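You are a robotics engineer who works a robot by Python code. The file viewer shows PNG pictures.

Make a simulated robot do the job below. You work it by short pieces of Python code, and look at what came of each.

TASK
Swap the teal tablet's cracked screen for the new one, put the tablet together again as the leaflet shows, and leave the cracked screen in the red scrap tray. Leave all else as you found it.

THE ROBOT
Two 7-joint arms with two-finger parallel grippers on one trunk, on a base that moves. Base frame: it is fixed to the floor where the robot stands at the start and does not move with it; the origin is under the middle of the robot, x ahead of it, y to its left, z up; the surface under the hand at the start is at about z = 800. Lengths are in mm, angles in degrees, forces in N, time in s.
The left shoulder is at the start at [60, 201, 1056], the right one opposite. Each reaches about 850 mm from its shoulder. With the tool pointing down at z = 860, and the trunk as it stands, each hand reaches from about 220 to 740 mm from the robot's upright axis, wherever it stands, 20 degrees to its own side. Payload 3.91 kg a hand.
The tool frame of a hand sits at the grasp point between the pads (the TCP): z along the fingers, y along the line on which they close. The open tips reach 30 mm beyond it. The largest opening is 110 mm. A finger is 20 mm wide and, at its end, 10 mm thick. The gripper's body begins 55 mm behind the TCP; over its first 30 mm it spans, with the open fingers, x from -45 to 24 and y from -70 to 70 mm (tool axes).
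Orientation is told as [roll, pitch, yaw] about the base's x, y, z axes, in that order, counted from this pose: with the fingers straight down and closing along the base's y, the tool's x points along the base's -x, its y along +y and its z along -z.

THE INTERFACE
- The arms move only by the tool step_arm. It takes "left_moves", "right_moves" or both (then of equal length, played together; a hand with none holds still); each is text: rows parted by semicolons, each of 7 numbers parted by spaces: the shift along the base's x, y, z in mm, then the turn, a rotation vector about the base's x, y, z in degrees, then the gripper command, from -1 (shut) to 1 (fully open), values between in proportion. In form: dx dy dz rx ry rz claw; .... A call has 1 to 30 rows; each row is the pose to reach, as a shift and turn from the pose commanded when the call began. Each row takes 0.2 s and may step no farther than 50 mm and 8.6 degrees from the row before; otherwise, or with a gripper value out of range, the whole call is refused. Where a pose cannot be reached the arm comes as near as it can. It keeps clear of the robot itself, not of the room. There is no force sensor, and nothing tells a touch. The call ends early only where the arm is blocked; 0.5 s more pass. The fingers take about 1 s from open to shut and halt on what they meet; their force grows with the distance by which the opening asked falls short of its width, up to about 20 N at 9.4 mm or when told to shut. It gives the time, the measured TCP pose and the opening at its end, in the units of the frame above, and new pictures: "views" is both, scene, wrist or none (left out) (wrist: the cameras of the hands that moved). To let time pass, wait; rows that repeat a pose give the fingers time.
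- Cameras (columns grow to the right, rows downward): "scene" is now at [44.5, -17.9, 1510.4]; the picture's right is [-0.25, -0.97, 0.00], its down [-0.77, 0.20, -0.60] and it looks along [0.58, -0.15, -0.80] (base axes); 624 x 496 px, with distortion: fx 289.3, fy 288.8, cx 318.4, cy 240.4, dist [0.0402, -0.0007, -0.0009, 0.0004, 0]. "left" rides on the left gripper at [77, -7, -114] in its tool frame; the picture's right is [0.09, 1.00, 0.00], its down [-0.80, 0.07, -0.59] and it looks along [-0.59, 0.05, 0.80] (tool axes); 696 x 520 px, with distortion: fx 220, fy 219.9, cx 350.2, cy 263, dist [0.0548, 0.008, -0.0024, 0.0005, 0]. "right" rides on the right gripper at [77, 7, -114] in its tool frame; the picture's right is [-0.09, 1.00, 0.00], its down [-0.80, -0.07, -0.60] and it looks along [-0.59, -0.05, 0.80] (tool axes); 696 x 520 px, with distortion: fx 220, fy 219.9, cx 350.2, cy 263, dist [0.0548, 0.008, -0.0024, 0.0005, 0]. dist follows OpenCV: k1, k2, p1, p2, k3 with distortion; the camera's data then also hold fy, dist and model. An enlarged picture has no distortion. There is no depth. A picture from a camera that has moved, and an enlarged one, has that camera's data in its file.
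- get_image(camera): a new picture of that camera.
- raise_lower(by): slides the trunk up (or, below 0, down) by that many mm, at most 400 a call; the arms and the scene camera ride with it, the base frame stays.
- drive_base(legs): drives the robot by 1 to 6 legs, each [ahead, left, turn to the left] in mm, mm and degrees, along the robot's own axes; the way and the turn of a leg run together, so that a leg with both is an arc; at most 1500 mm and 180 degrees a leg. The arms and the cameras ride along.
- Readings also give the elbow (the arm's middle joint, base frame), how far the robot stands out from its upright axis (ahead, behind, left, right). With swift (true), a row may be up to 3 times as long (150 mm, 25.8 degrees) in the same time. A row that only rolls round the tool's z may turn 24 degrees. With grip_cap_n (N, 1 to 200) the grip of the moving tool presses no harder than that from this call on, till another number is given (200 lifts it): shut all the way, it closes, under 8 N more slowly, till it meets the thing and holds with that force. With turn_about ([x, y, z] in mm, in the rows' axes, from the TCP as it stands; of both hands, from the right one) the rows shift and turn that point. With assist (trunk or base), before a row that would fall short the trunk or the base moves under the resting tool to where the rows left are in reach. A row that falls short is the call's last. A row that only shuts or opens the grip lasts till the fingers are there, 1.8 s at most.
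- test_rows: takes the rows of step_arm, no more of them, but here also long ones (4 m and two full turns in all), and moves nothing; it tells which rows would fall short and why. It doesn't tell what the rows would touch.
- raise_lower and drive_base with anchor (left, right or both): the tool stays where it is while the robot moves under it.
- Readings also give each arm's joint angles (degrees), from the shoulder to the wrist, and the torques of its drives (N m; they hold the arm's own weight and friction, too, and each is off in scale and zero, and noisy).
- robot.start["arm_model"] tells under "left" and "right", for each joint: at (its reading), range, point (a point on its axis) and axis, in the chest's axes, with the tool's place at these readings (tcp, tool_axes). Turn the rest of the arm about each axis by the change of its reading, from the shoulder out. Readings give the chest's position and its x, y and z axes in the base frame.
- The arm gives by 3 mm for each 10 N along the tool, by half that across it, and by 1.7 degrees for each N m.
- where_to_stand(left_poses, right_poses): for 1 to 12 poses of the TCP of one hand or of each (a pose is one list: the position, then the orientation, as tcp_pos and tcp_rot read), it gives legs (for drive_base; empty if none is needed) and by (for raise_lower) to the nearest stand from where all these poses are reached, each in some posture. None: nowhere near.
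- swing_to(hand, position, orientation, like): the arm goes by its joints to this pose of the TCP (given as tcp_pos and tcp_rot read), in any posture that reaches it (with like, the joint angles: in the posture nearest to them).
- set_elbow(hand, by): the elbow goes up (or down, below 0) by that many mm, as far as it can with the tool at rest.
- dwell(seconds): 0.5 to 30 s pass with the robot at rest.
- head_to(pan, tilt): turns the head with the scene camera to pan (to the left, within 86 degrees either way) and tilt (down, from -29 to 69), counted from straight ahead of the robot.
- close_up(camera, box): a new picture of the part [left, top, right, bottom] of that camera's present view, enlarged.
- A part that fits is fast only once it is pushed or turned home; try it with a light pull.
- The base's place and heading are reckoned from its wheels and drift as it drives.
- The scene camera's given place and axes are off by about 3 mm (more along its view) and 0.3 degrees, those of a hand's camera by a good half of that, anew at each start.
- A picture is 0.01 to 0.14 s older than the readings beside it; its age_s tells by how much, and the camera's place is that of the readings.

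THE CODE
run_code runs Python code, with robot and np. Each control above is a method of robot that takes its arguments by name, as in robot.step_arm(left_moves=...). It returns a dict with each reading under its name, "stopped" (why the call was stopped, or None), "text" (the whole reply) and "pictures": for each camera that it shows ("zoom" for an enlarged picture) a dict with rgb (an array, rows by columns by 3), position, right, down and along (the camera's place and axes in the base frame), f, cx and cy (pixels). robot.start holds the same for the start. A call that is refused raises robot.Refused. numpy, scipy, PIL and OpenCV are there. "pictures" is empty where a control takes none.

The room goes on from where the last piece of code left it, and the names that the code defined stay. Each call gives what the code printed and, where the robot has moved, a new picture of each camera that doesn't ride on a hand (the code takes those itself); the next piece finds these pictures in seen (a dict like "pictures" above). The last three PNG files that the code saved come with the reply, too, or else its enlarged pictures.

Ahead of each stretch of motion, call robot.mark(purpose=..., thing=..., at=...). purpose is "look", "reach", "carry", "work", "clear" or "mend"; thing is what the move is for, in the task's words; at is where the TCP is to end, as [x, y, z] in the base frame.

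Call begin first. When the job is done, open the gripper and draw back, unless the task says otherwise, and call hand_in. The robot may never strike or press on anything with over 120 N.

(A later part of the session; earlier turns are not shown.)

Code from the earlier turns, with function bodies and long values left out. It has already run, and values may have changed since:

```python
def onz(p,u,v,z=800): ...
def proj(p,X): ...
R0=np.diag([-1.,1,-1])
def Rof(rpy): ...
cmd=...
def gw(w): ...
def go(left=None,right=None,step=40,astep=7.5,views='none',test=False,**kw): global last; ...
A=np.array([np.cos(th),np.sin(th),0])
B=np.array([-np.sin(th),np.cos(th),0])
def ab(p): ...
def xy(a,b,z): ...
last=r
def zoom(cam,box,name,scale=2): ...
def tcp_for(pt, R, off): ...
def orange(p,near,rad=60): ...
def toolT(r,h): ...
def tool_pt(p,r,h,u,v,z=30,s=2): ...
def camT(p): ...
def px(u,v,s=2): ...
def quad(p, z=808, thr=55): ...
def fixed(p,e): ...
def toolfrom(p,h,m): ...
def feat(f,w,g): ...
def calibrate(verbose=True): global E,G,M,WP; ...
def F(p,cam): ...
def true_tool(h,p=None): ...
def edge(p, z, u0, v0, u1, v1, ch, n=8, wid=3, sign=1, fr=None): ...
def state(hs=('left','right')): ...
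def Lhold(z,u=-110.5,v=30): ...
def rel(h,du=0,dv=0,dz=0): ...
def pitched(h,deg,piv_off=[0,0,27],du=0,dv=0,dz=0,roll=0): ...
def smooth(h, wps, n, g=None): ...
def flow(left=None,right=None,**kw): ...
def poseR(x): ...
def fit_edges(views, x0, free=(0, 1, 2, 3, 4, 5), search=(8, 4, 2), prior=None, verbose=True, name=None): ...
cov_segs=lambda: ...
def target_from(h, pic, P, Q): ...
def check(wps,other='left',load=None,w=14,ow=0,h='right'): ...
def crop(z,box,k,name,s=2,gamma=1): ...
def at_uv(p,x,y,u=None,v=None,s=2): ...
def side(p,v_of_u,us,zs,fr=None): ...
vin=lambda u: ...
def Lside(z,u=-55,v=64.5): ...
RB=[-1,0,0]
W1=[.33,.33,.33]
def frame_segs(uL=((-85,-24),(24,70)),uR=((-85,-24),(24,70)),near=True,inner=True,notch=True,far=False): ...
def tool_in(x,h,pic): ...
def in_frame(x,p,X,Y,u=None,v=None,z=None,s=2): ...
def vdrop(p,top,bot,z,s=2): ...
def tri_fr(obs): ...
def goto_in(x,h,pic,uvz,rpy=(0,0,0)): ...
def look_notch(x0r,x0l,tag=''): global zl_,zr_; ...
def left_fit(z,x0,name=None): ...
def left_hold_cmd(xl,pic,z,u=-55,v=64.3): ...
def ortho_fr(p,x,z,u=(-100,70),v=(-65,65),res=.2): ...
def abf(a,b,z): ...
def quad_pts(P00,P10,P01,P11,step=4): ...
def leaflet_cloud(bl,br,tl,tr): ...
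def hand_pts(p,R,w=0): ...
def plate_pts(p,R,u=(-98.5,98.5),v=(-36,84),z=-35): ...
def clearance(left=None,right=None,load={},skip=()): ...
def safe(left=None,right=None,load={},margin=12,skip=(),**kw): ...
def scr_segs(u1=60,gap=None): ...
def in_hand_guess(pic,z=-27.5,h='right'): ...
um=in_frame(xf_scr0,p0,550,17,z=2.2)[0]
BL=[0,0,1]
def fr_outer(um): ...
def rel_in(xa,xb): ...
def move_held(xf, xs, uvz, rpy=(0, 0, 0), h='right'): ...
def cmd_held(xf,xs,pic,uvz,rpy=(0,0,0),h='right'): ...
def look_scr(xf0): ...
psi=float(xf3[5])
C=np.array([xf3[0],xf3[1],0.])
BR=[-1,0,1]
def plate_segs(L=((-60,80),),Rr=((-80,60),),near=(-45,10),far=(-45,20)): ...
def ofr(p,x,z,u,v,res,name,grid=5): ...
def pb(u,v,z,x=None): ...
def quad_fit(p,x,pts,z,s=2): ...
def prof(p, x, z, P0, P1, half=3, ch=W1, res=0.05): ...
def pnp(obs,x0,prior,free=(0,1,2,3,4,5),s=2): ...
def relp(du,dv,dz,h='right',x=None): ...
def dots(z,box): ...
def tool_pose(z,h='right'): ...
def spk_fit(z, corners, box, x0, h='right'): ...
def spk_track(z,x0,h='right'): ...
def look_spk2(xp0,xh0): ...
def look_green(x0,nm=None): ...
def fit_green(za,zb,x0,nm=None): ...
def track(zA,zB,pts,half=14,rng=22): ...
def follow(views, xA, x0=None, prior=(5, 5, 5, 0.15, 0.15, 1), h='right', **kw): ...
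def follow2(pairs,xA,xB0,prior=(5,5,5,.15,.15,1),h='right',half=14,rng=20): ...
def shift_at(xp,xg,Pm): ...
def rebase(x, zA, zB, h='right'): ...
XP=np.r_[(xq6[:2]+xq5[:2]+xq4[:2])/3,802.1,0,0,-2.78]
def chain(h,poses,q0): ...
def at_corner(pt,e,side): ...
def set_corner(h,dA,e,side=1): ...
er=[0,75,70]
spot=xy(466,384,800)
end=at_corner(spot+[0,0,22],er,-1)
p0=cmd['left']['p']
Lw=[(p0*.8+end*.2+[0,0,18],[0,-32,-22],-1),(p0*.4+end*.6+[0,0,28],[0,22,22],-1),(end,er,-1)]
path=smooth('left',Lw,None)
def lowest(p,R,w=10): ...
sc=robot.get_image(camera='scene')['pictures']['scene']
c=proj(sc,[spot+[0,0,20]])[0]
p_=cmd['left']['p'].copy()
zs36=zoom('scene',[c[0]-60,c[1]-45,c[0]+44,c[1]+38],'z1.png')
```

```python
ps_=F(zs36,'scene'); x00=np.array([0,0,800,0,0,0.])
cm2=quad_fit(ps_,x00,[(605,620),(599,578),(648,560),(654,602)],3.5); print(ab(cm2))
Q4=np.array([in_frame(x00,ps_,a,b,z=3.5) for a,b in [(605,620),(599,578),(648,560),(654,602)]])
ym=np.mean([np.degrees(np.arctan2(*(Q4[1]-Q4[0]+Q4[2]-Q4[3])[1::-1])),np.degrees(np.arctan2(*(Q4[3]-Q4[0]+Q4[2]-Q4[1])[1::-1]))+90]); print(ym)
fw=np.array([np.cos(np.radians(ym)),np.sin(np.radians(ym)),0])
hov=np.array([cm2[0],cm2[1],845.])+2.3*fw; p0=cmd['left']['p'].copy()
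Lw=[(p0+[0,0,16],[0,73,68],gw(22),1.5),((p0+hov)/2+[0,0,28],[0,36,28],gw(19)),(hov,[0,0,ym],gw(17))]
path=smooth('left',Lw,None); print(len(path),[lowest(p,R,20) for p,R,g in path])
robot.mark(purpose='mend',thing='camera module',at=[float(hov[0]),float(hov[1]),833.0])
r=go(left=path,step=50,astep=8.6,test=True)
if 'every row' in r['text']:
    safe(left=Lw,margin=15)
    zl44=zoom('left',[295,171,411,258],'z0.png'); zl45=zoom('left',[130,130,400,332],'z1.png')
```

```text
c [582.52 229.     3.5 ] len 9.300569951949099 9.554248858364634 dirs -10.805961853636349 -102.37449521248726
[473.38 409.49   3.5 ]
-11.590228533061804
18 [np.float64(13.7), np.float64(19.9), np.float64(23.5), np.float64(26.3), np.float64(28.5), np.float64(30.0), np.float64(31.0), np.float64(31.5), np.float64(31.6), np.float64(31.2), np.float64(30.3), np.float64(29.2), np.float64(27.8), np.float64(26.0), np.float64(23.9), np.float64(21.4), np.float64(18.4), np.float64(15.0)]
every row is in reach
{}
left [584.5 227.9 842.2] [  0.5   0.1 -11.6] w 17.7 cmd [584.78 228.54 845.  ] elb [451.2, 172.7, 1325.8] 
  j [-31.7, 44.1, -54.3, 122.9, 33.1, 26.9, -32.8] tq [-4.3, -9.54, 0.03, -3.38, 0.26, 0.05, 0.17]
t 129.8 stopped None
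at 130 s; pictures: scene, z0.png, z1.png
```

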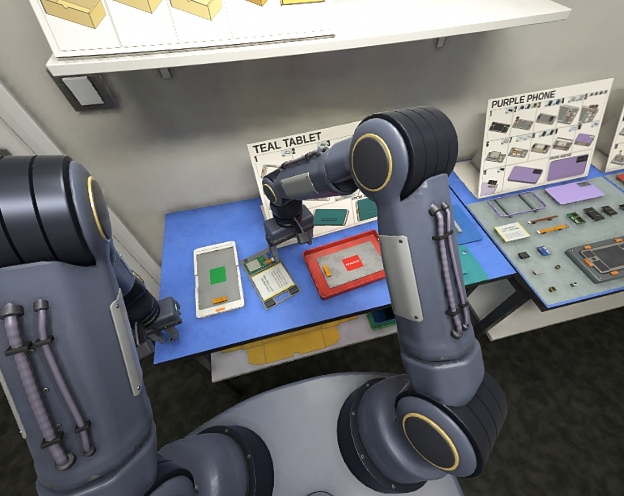

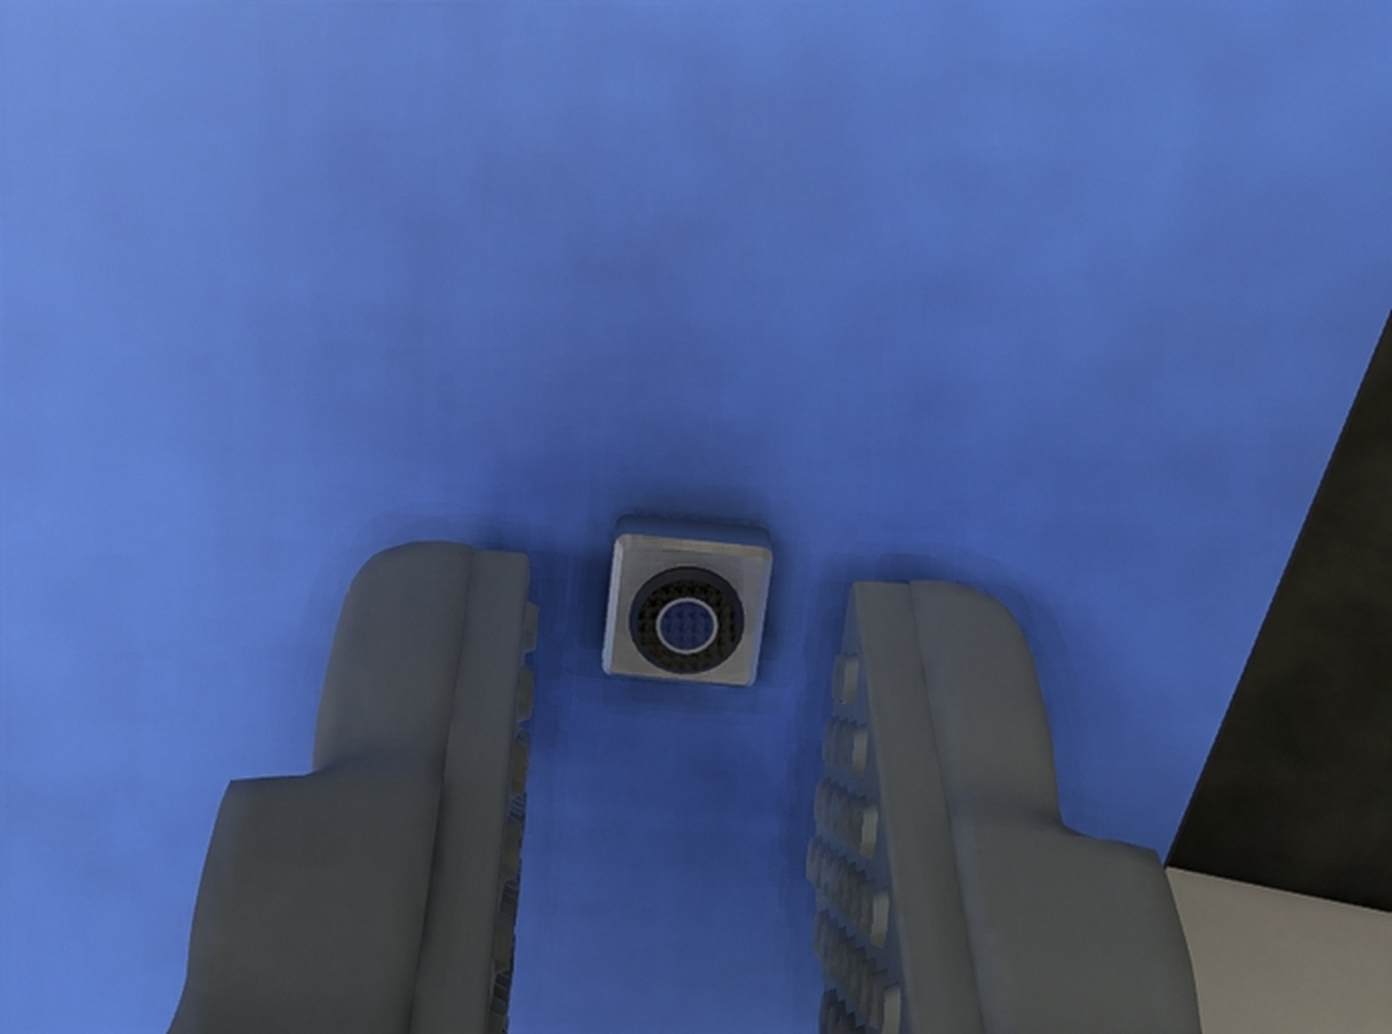

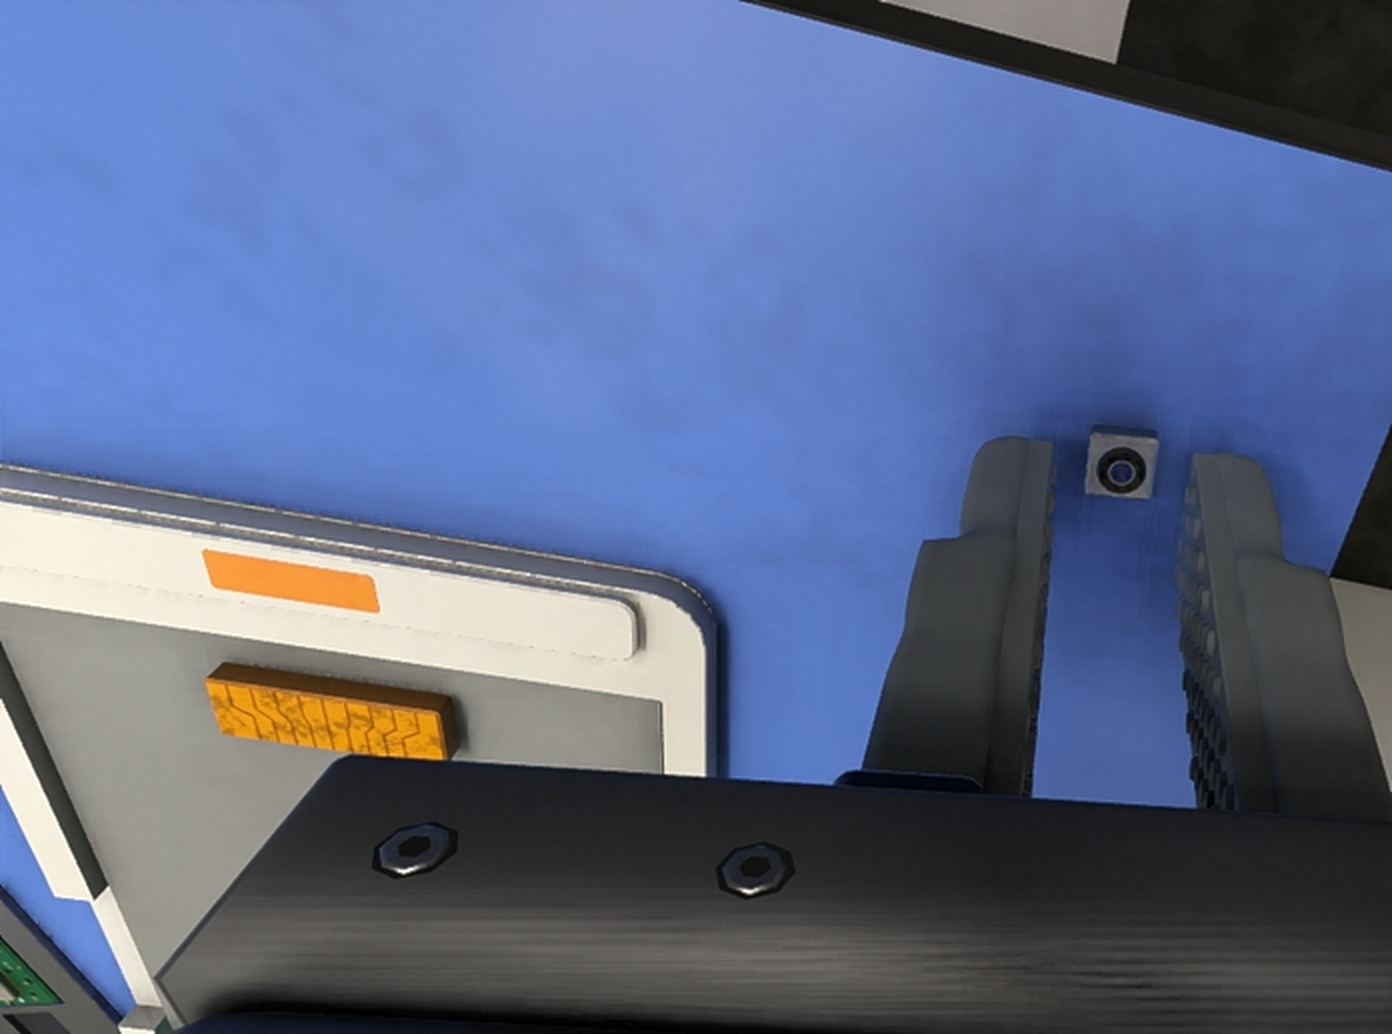

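```python
p4=F(zl44,'left');p5=F(zl45,'left')
xfl=pnp([(p5,(-101.27,-11.8,2.2),(211,588)),(p5,(-101.27,11.8,2.2),(380,613)),(p5,(-90.1,53,0),(662,701)),(p5,(-20,-53,0),(93,899)),(p5,(-20,-60.1,0),(58,893))],np.r_[C[:2],806,0,0,psi],[5,5,5,.2,.2,.5])
SF=[((-90.1,-40,0),(-90.1,50,0),W1,1),((-88,53,0),(-70,53,0),W1,1),((-95,60.1,0),(-72,60.1,0),RB,1),((-25,-53,0),(-80,-53,0),W1,1),((-25,-60.1,0),(-55,-60.1,0),RB,1),((um,-9,2.2),(um,9,2.2),BL,0)]
xfl=fit_edges([(p5,SF)],xfl,search=(3,1.5),prior=[5,5,5,.2,.2,1],name='b'); tl=tool_in(xfl,'left',zl45); print('tool in frame',tl,'tips over table',tl[0][2]+6.3-30)
xtl=tool_pose(zl44,'left')
for zz in (-38,-39,-40,-41): quad_fit(p4,xtl,[(616,532),(601,674),(754,688),(775,547)],zz)
print(true_tool('left',zl44)[0])
```

```text
pnp [682.49  68.61 806.63  -0.04   0.98 -18.23] res mm [ 0.36 -0.18 -0.21 -0.02 -0.03  0.1   1.1  -0.06 -0.44  0.19]
fit [682.83  66.94 805.32  -0.71   1.02 -18.79] uv [  1.76  -4.55 805.32] n 46 med mm 0.0359074621362
tool in frame (array([-144.7 ,  118.25,   36.52]), array([ 1.  , -0.95,  7.29])) tips over table 12.8214791171944
c [ -2.88   0.49 -38.  ] len 9.938880071383046 10.006219215405658 dirs -1.4179201239831194 89.10437957761158
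c [ -2.4    0.54 -39.  ] len 10.003338040977079 10.071113908701632 dirs -1.4179201239831145 89.10437957761158
c [ -1.91   0.59 -40.  ] len 10.067796010571113 10.136008601997602 dirs -1.4179201239831147 89.10437957761167
c [ -1.43   0.65 -41.  ] len 10.132253980165155 10.200903295293575 dirs -1.4179201239831138 89.10437957761154
[584.68 225.7  842.95]
at 130 s; pictures: b0.png
```

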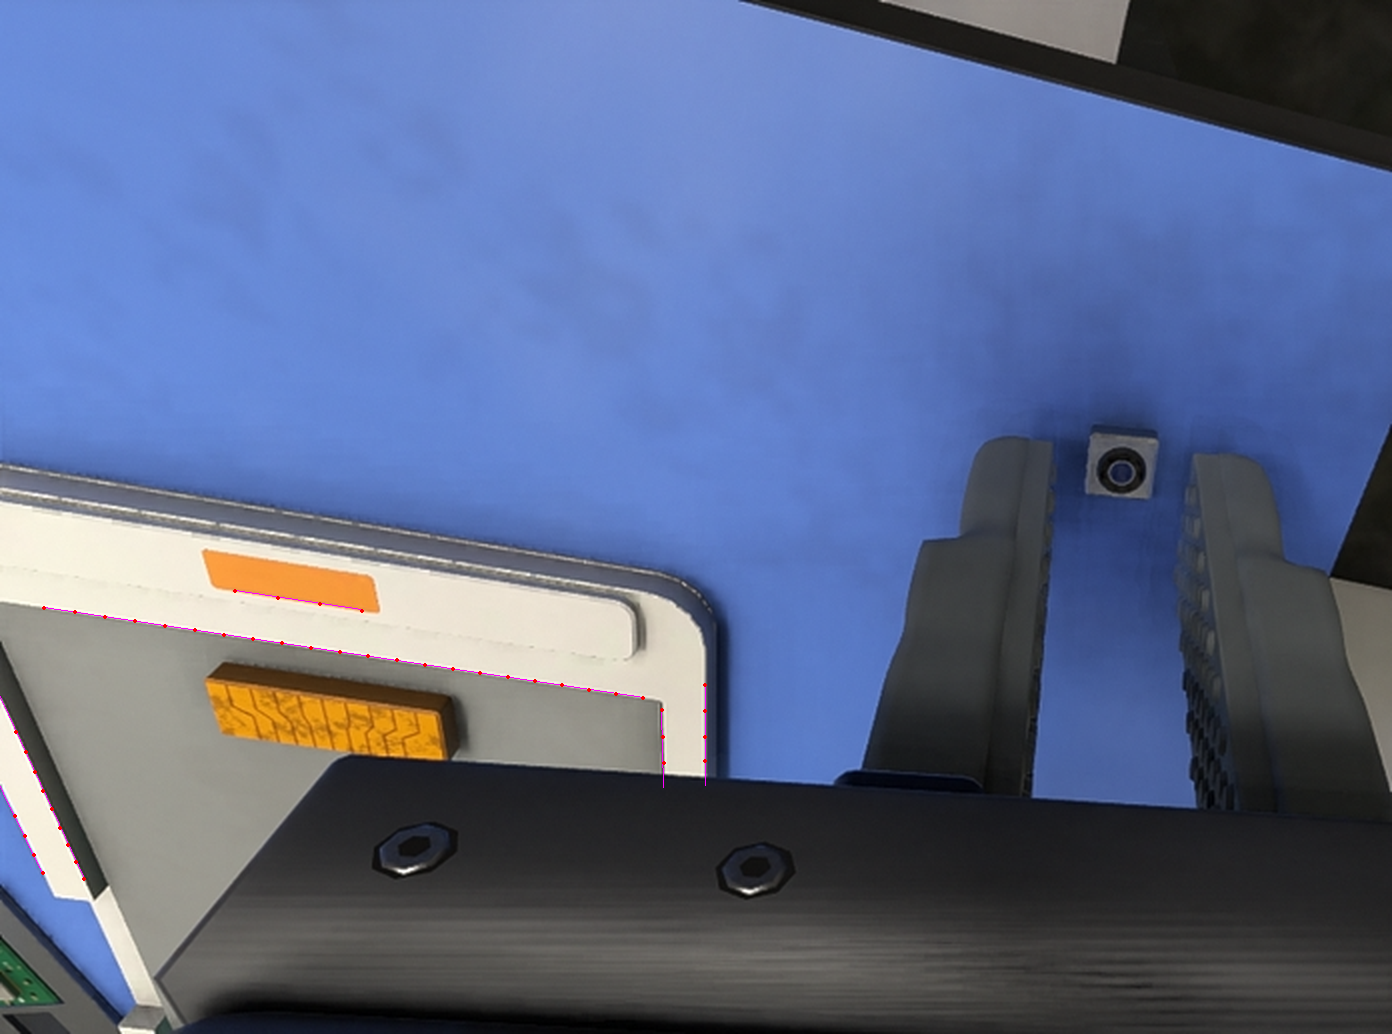

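```python
lf=np.array([-fw[1],fw[0],0]); P=cmd['left']['p']+0.5*lf+[0,0,-11.0]; e=[-0.4,0,ym-1.1]
go(left=[(P+[0,0,4],e,None,1),(P,e,None,2)])
zl46=zoom('left',[295,185,411,272],'z0.png'); zl47=zoom('left',[130,130,400,332],'z1.png')
xfl2=fit_edges([(F(zl47,'left'),SF)],xfl,search=(4,3,1.5),prior=[5,5,5,.2,.2,1]); tl=tool_in(xfl2,'left',zl47); print('tool in frame',tl,'tips over table',tl[0][2]+6.3-30,true_tool('left',zl46)[0])
```

```text
left [583.2 227.9 831.4] [ -0.2   0.1 -12.5] w 17.7 cmd [584.88 229.03 834.  ] elb [465.9, 180.4, 1321.2] 
  j [-28.1, 44.3, -50.9, 123.0, 34.1, 24.5, -35.3] tq [-4.85, -9.78, 0.65, -2.59, 0.31, -0.12, 0.07]
t 130.7 stopped None
fit [681.49  67.35 805.5   -0.81   1.03 -18.99] uv [  0.36  -4.58 805.5 ] n 36 med mm 0.02581432303460747
tool in frame (array([-145.96,  119.16,   26.07]), array([ 0.49, -1.14,  6.51])) tips over table 2.3658296295662566 [582.8  227.72 832.5 ]
at 131 s; pictures: scene, z0.png, z1.png
```

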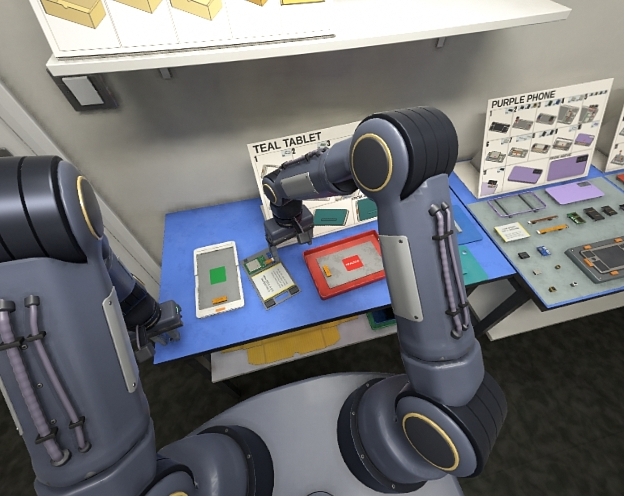

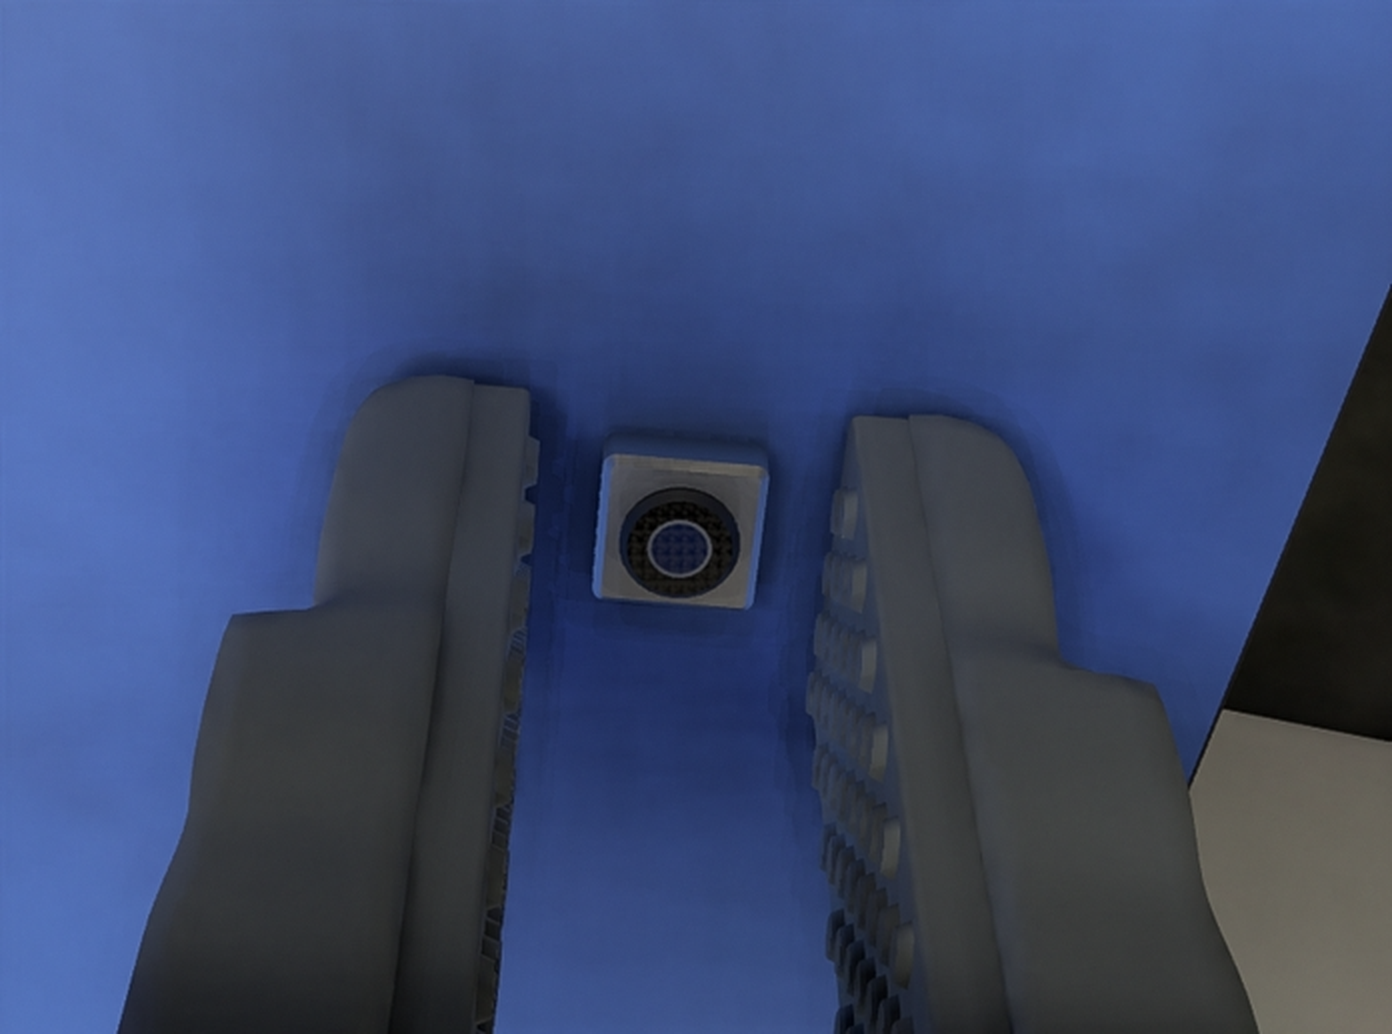

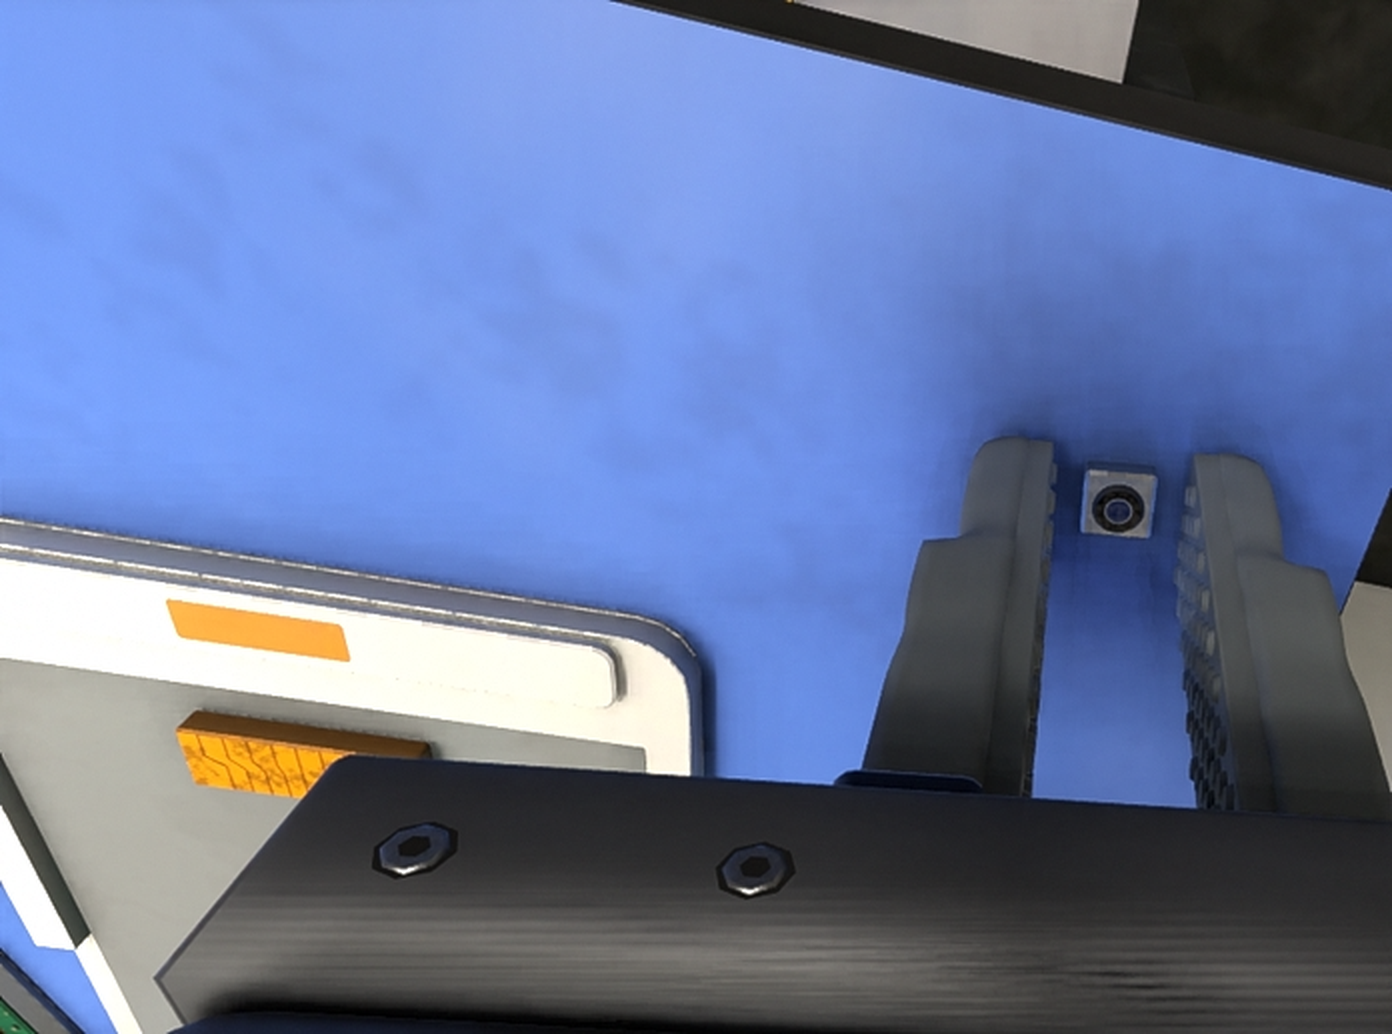

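```python
xtl=tool_pose(zl46,'left'); p4=F(zl46,'left')
for zz in (-27,-28,-29): quad_fit(p4,xtl,[(601,452),(591,599),(753,610),(770,465)],zz)
p_=cmd['left']['p'].copy()
go(left=[(p_+[0,0,-0.9],None,None,1),(None,None,-1,1)],grip_cap_n=8)
zl48=zoom('left',[295,185,411,272],'z0.png')
assert 8<last['left_width']<11
tgt=pb(81.35+1.9,35.9,840.5); e=[-0.4,0,XP[5]]
e0=list(cmd['left']['R'].as_euler('xyz',degrees=True))
Lw=[(p_+[3,-5,14],e0,-1,1.3),((p_+tgt)/2+[0,0,18],[-.4,0,-8],-1),(tgt+[-2,4,6],e,-1),(tgt,e,-1,1.2)]
robot.mark(purpose='mend',thing='camera module',at=[float(tgt[0]),float(tgt[1]),834.0])
print([lowest(p,R,10) for p,R,g in smooth('left',Lw,None)])
safe(left=Lw,margin=10)
zl49=zoom('left',[295,185,411,272],'z1.png'); zl50=zoom('left',[190,40,520,290],'z2.png')
```

```text
c [ -2.44  -0.03 -27.  ] len 9.948590267419677 10.08754047523956 dirs 0.3825572320106625 90.28247170163507
c [ -1.91   0.02 -28.  ] len 10.018067719012407 10.157988306160222 dirs 0.38255723201066766 90.28247170163503
c [ -1.39   0.07 -29.  ] len 10.08754517060513 10.228436137080884 dirs 0.3825572320106604 90.28247170163509
left [583.8 227.6 831.7] [  0.2   0.  -12.5] w 9.4 cmd [584.88 229.03 833.1 ] elb [462.1, 176.5, 1321.6] 
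  j [-28.4, 44.8, -51.1, 122.9, 34.1, 24.4, -35.0] tq [-4.89, -8.87, 0.47, -3.38, 0.28, -0.11, 0.15]
t 132.0 stopped None
[np.float64(13.6), np.float64(19.1), np.float64(22.2), np.float64(24.3), np.float64(25.1), np.float64(24.1), np.float64(21.4), np.float64(18.0), np.float64(14.5), np.float64(10.4)]
{('left', 'leaflet'): (21.5, 10.0), 'hands': (17.5, 7.0)}
left [687.8 -17.  839.1] [ 0.   0.  -2.5] w 9.4 cmd [687.85 -16.47 840.5 ] elb [439.8, 34.1, 1230.7] 
  j [-42.5, 71.7, -52.2, 78.9, 37.8, 53.8, 8.5] tq [-6.02, -16.06, -1.46, -4.7, 0.23, -0.03, 0.11]
t 135.1 stopped None
at 135 s; pictures: scene, z0.png, z1.png, z2.png
```

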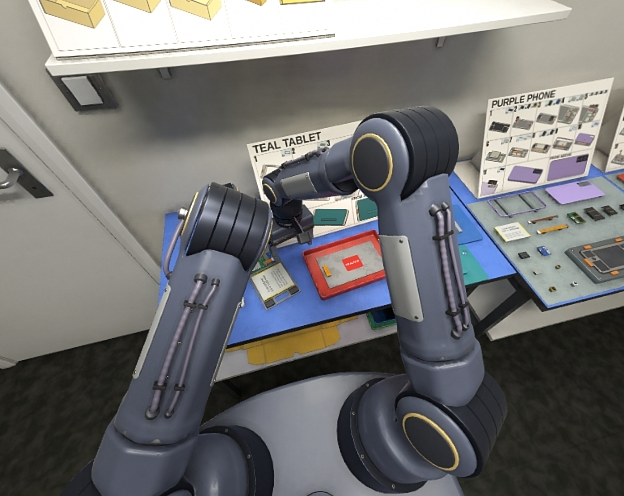

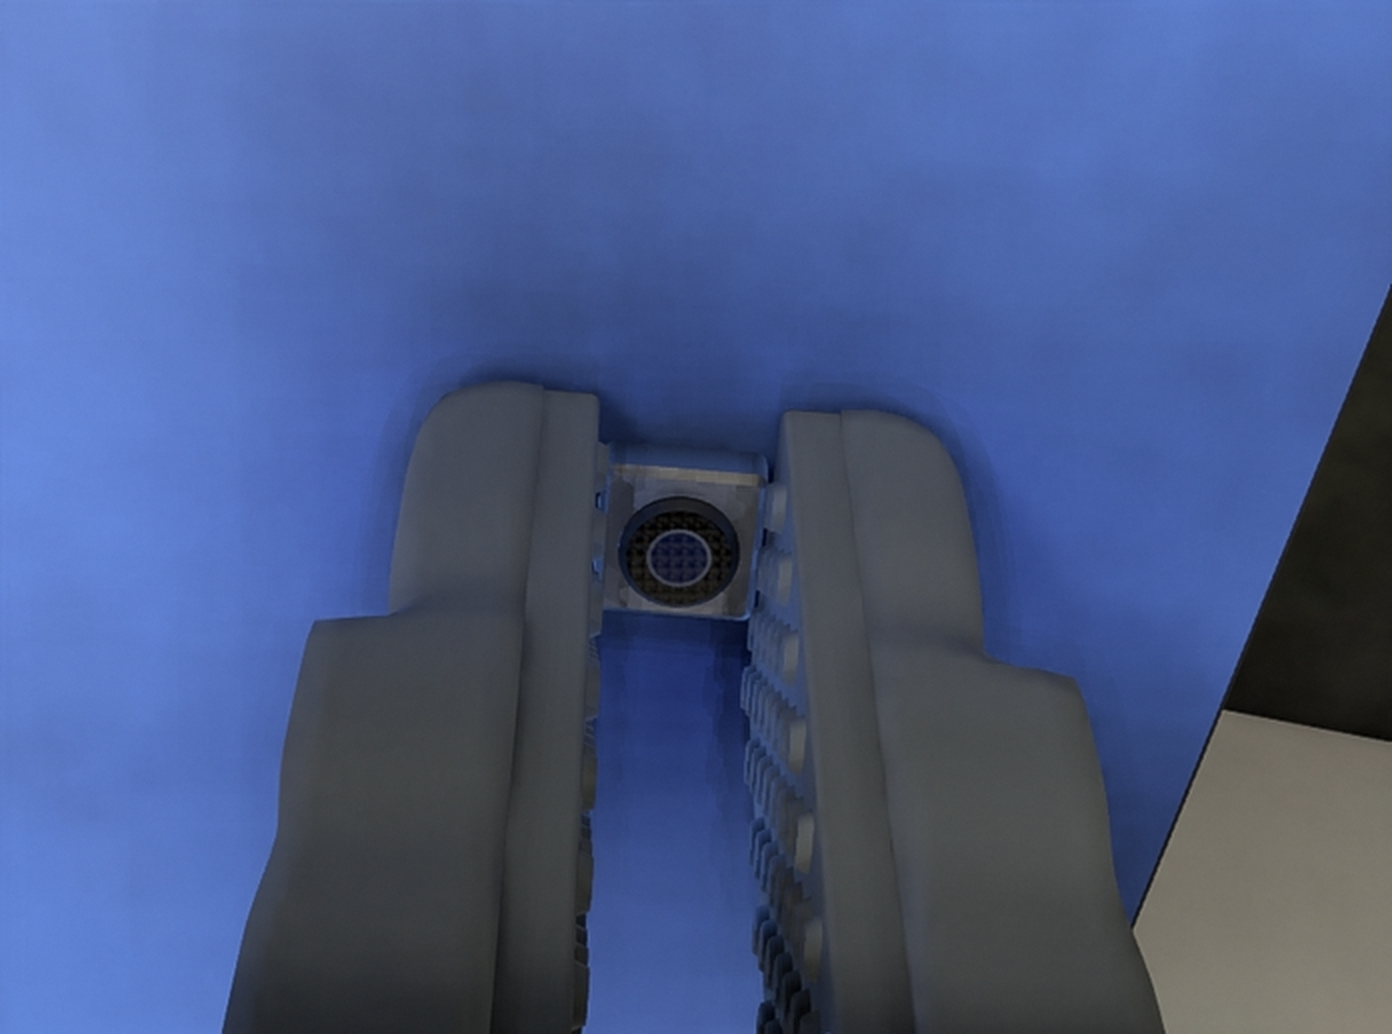

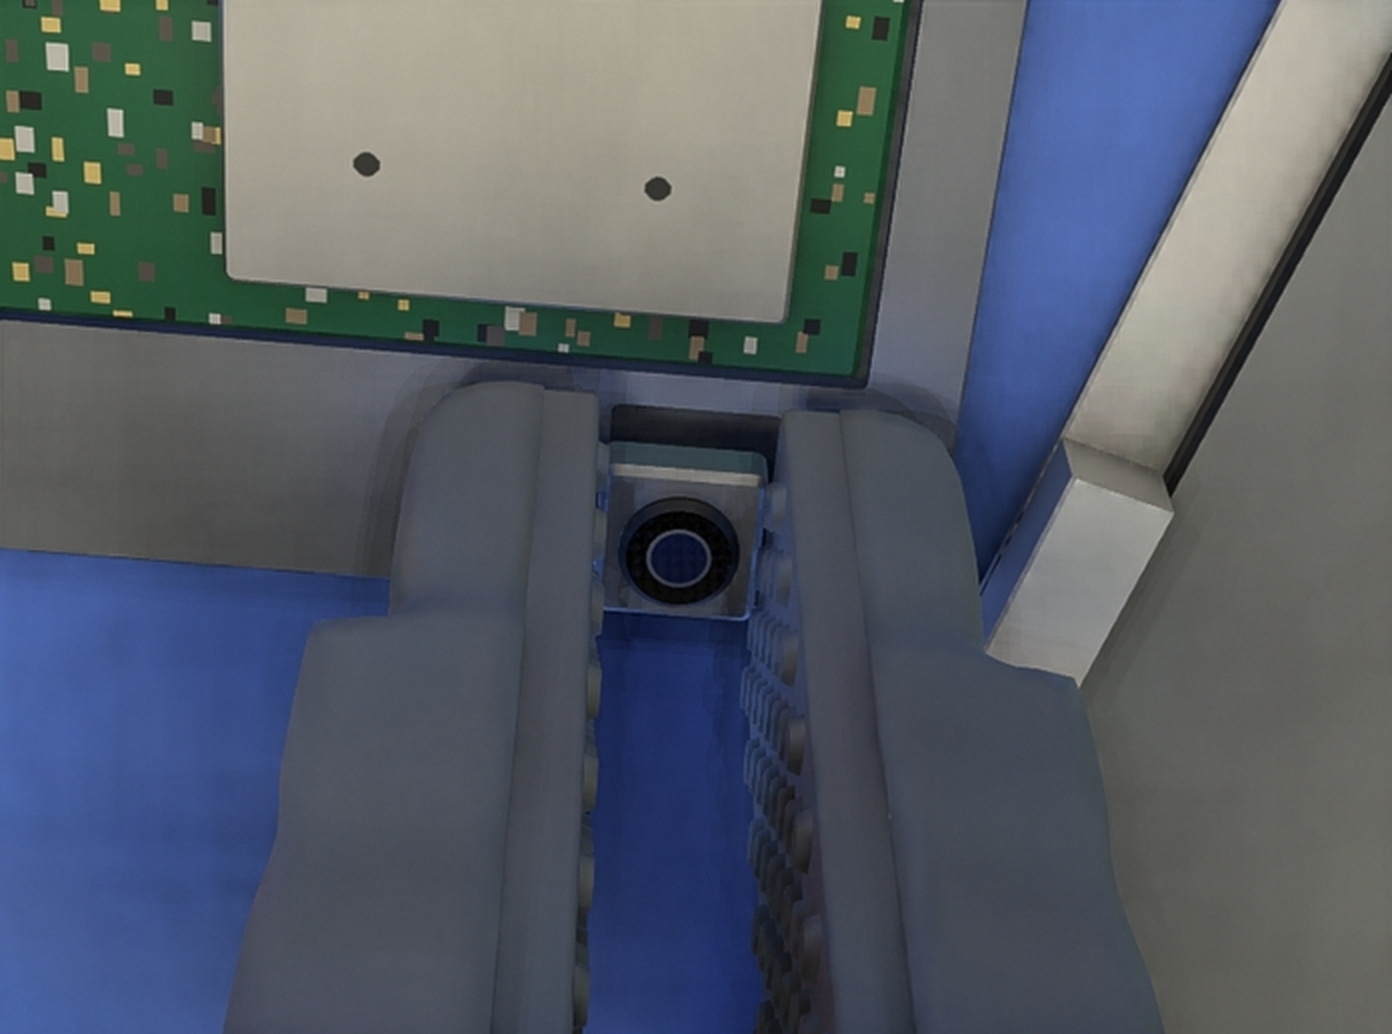

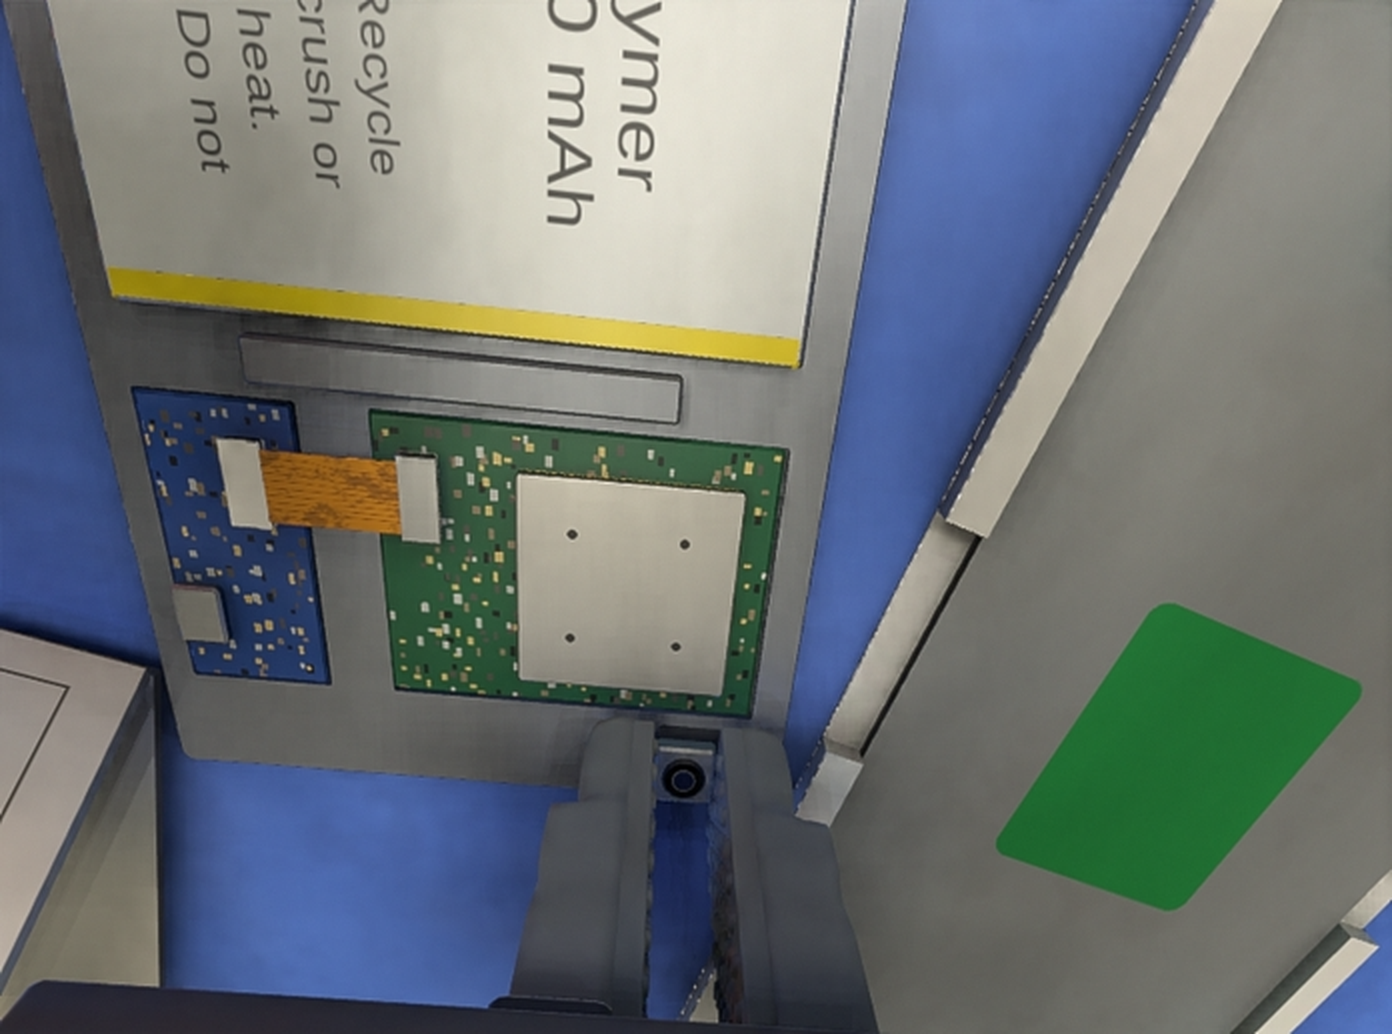

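```python
def fit_cam(za,zb,x0,nm=None,h='left'):
    pa=F(za,h);pb_=F(zb,h)
    SA=[((89.7,14,0),(89.7,-2,0),BR,1),((54,52.4,0),(72,52.4,0),BR,1),((75.95,31.5,0),(75.95,39.5,0),W1,1),((73.75,0,0),(73.75,44,0),[1,0,0],-1),((54,46.4,0),(72,46.4,0),W1,1)]
    SB=[((-5,52.4,0),(70,52.4,0),BR,1),((60,-52.4,0),(-5,-52.4,0),BR,1),((89.7,14,0),(89.7,-48,0),BR,1),((73.8,-45,0),(73.8,-27,0),[1,0,0],-1)]
    x=fit_edges([(pa,SA),(pb_,SB)],x0,search=(4,2,.8),prior=[5,5,5,.3,.3,2],name=nm); print('tool in plate',tool_in(x,h,za)); return x
xc=fit_cam(zl49,zl50,XP,nm='b')
xtl=tool_pose(zl49,'left'); p4=F(zl49,'left'); tp=tool_in(xc,'left',zl49)
def mod_in_plate(x,z,ztop=-27.3):
    p4=F(z,'left'); xtl=tool_pose(z,'left'); out=[]
    for X,Y,zz in [(679,557,ztop+1.5),(688,446,ztop-3.5),(610,443,ztop-3.5),(768,455,ztop-3.5)]:
        W=xtl[:3]+Rof(xtl[3:]).apply(in_frame(xtl,p4,X,Y,z=zz)); out.append(Rof(x[3:]).inv().apply(W-x[:3]))
    print('lens',out[0],'near bottom edge',out[1],'corners',out[2][1],out[3][1]); return out
mod_in_plate(xc,zl49); print('pocket corner',in_frame(xc,p4,612,404,z=0))
```

```text
fit [603.01 -48.99 803.53   0.23   0.21  -2.63] uv [ -37.77 -139.64  803.53] n 77 med mm 0.03200179730429121
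tool in plate (array([82.39, 35.49, 35.95]), array([-0.37, -0.09,  0.06]))
lens [80.99 35.39 10.15] near bottom edge [76.04 35.48  5.14] corners 30.72249022474177 40.411571070089146
pocket corner [76.1  30.72  0.  ]
at 135 s; pictures: b0.png, b1.png
```

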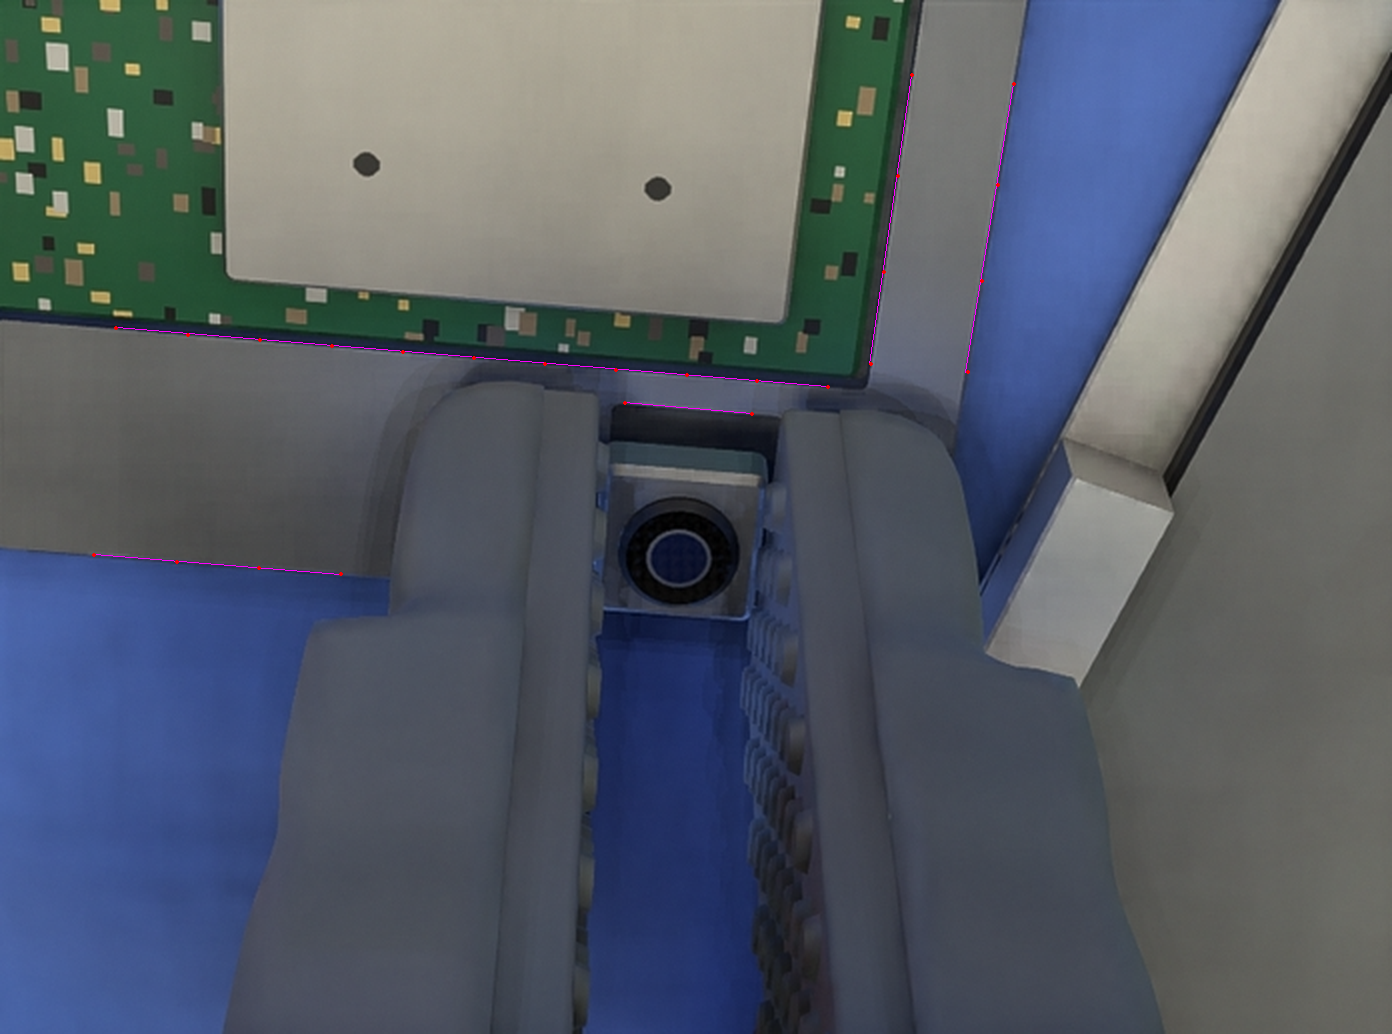

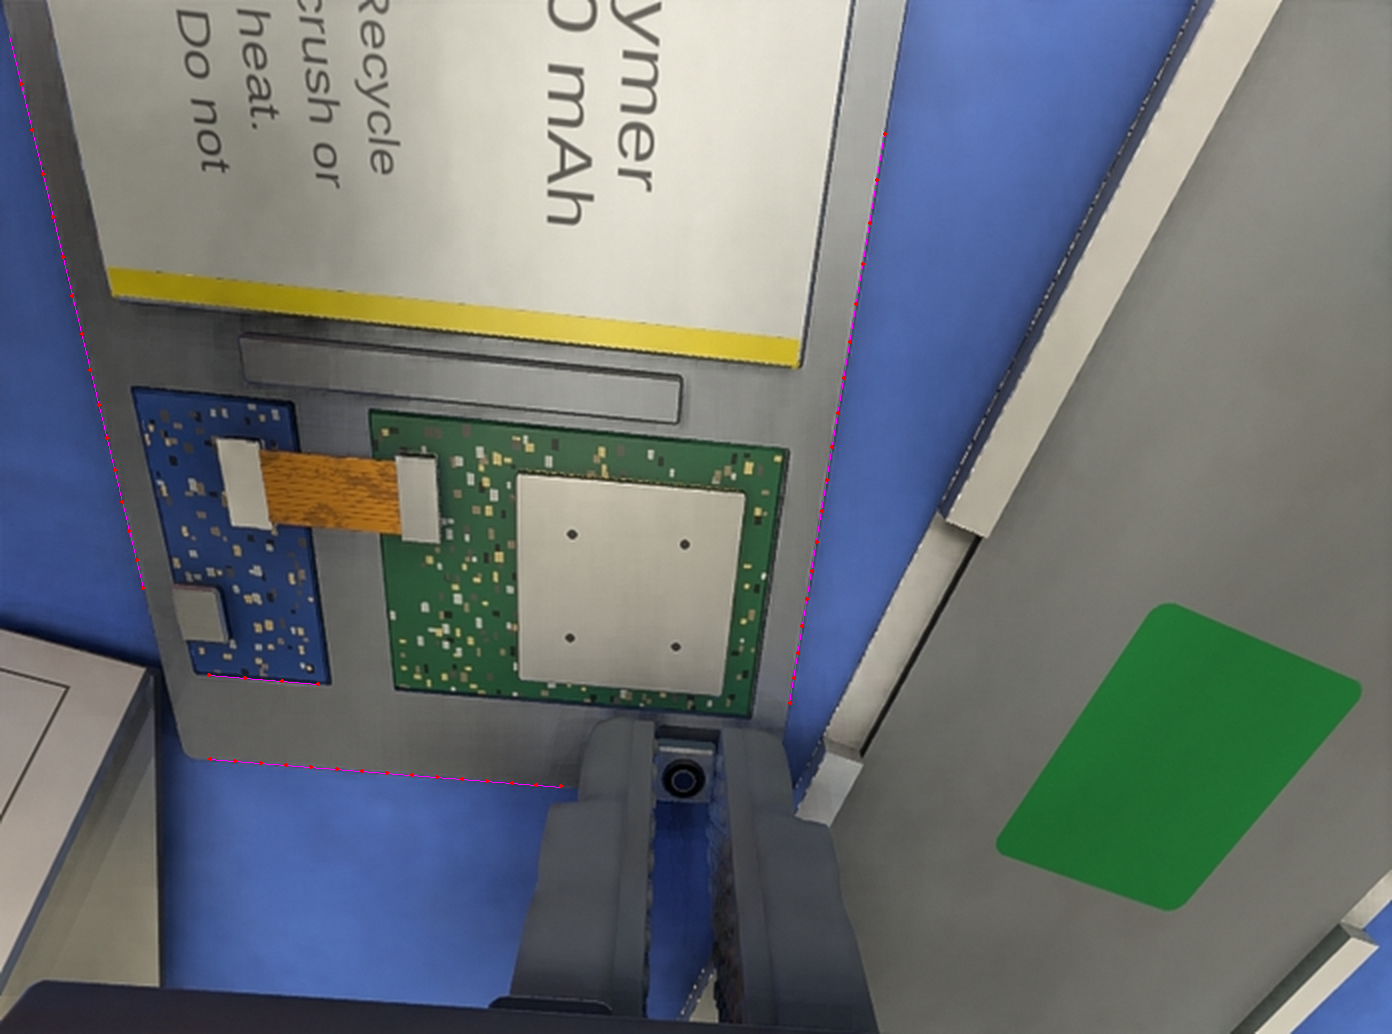

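```python
go(left=[(relp(0.45,0.55,-4.4,h='left'),None,None,2)])
zl51=zoom('left',[295,185,411,272],'z0.png'); zl52=zoom('left',[190,40,520,290],'z1.png')
xc2=fit_cam(zl51,zl52,xc); mod_in_plate(xc2,zl51); crop(zl51,[560,380,820,640],8,'z1.png',gamma=.65)
```

```text
left [686.9 -16.7 833.6] [ 0.   0.1 -2.5] w 9.4 cmd [688.32 -15.94 836.1 ] elb [441.6, 30.9, 1225.9] 
  j [-42.2, 72.2, -51.9, 79.0, 38.0, 53.2, 8.4] tq [-6.51, -15.88, -1.35, -4.53, 0.31, -0.12, 0.11]
t 135.8 stopped None
fit [602.67 -49.06 802.37   0.19   0.23  -2.68] uv [ -38.07 -139.81  802.37] n 74 med mm 0.034499405537015984
tool in plate (array([82.47, 36.07, 31.09]), array([-0.36, -0.07,  0.05]))
lens [81.06 35.97  5.29] near bottom edge [76.11 36.07  0.28] corners 31.314347857377236 41.00345602287652
at 136 s; pictures: scene, z0.png, z1.png
```

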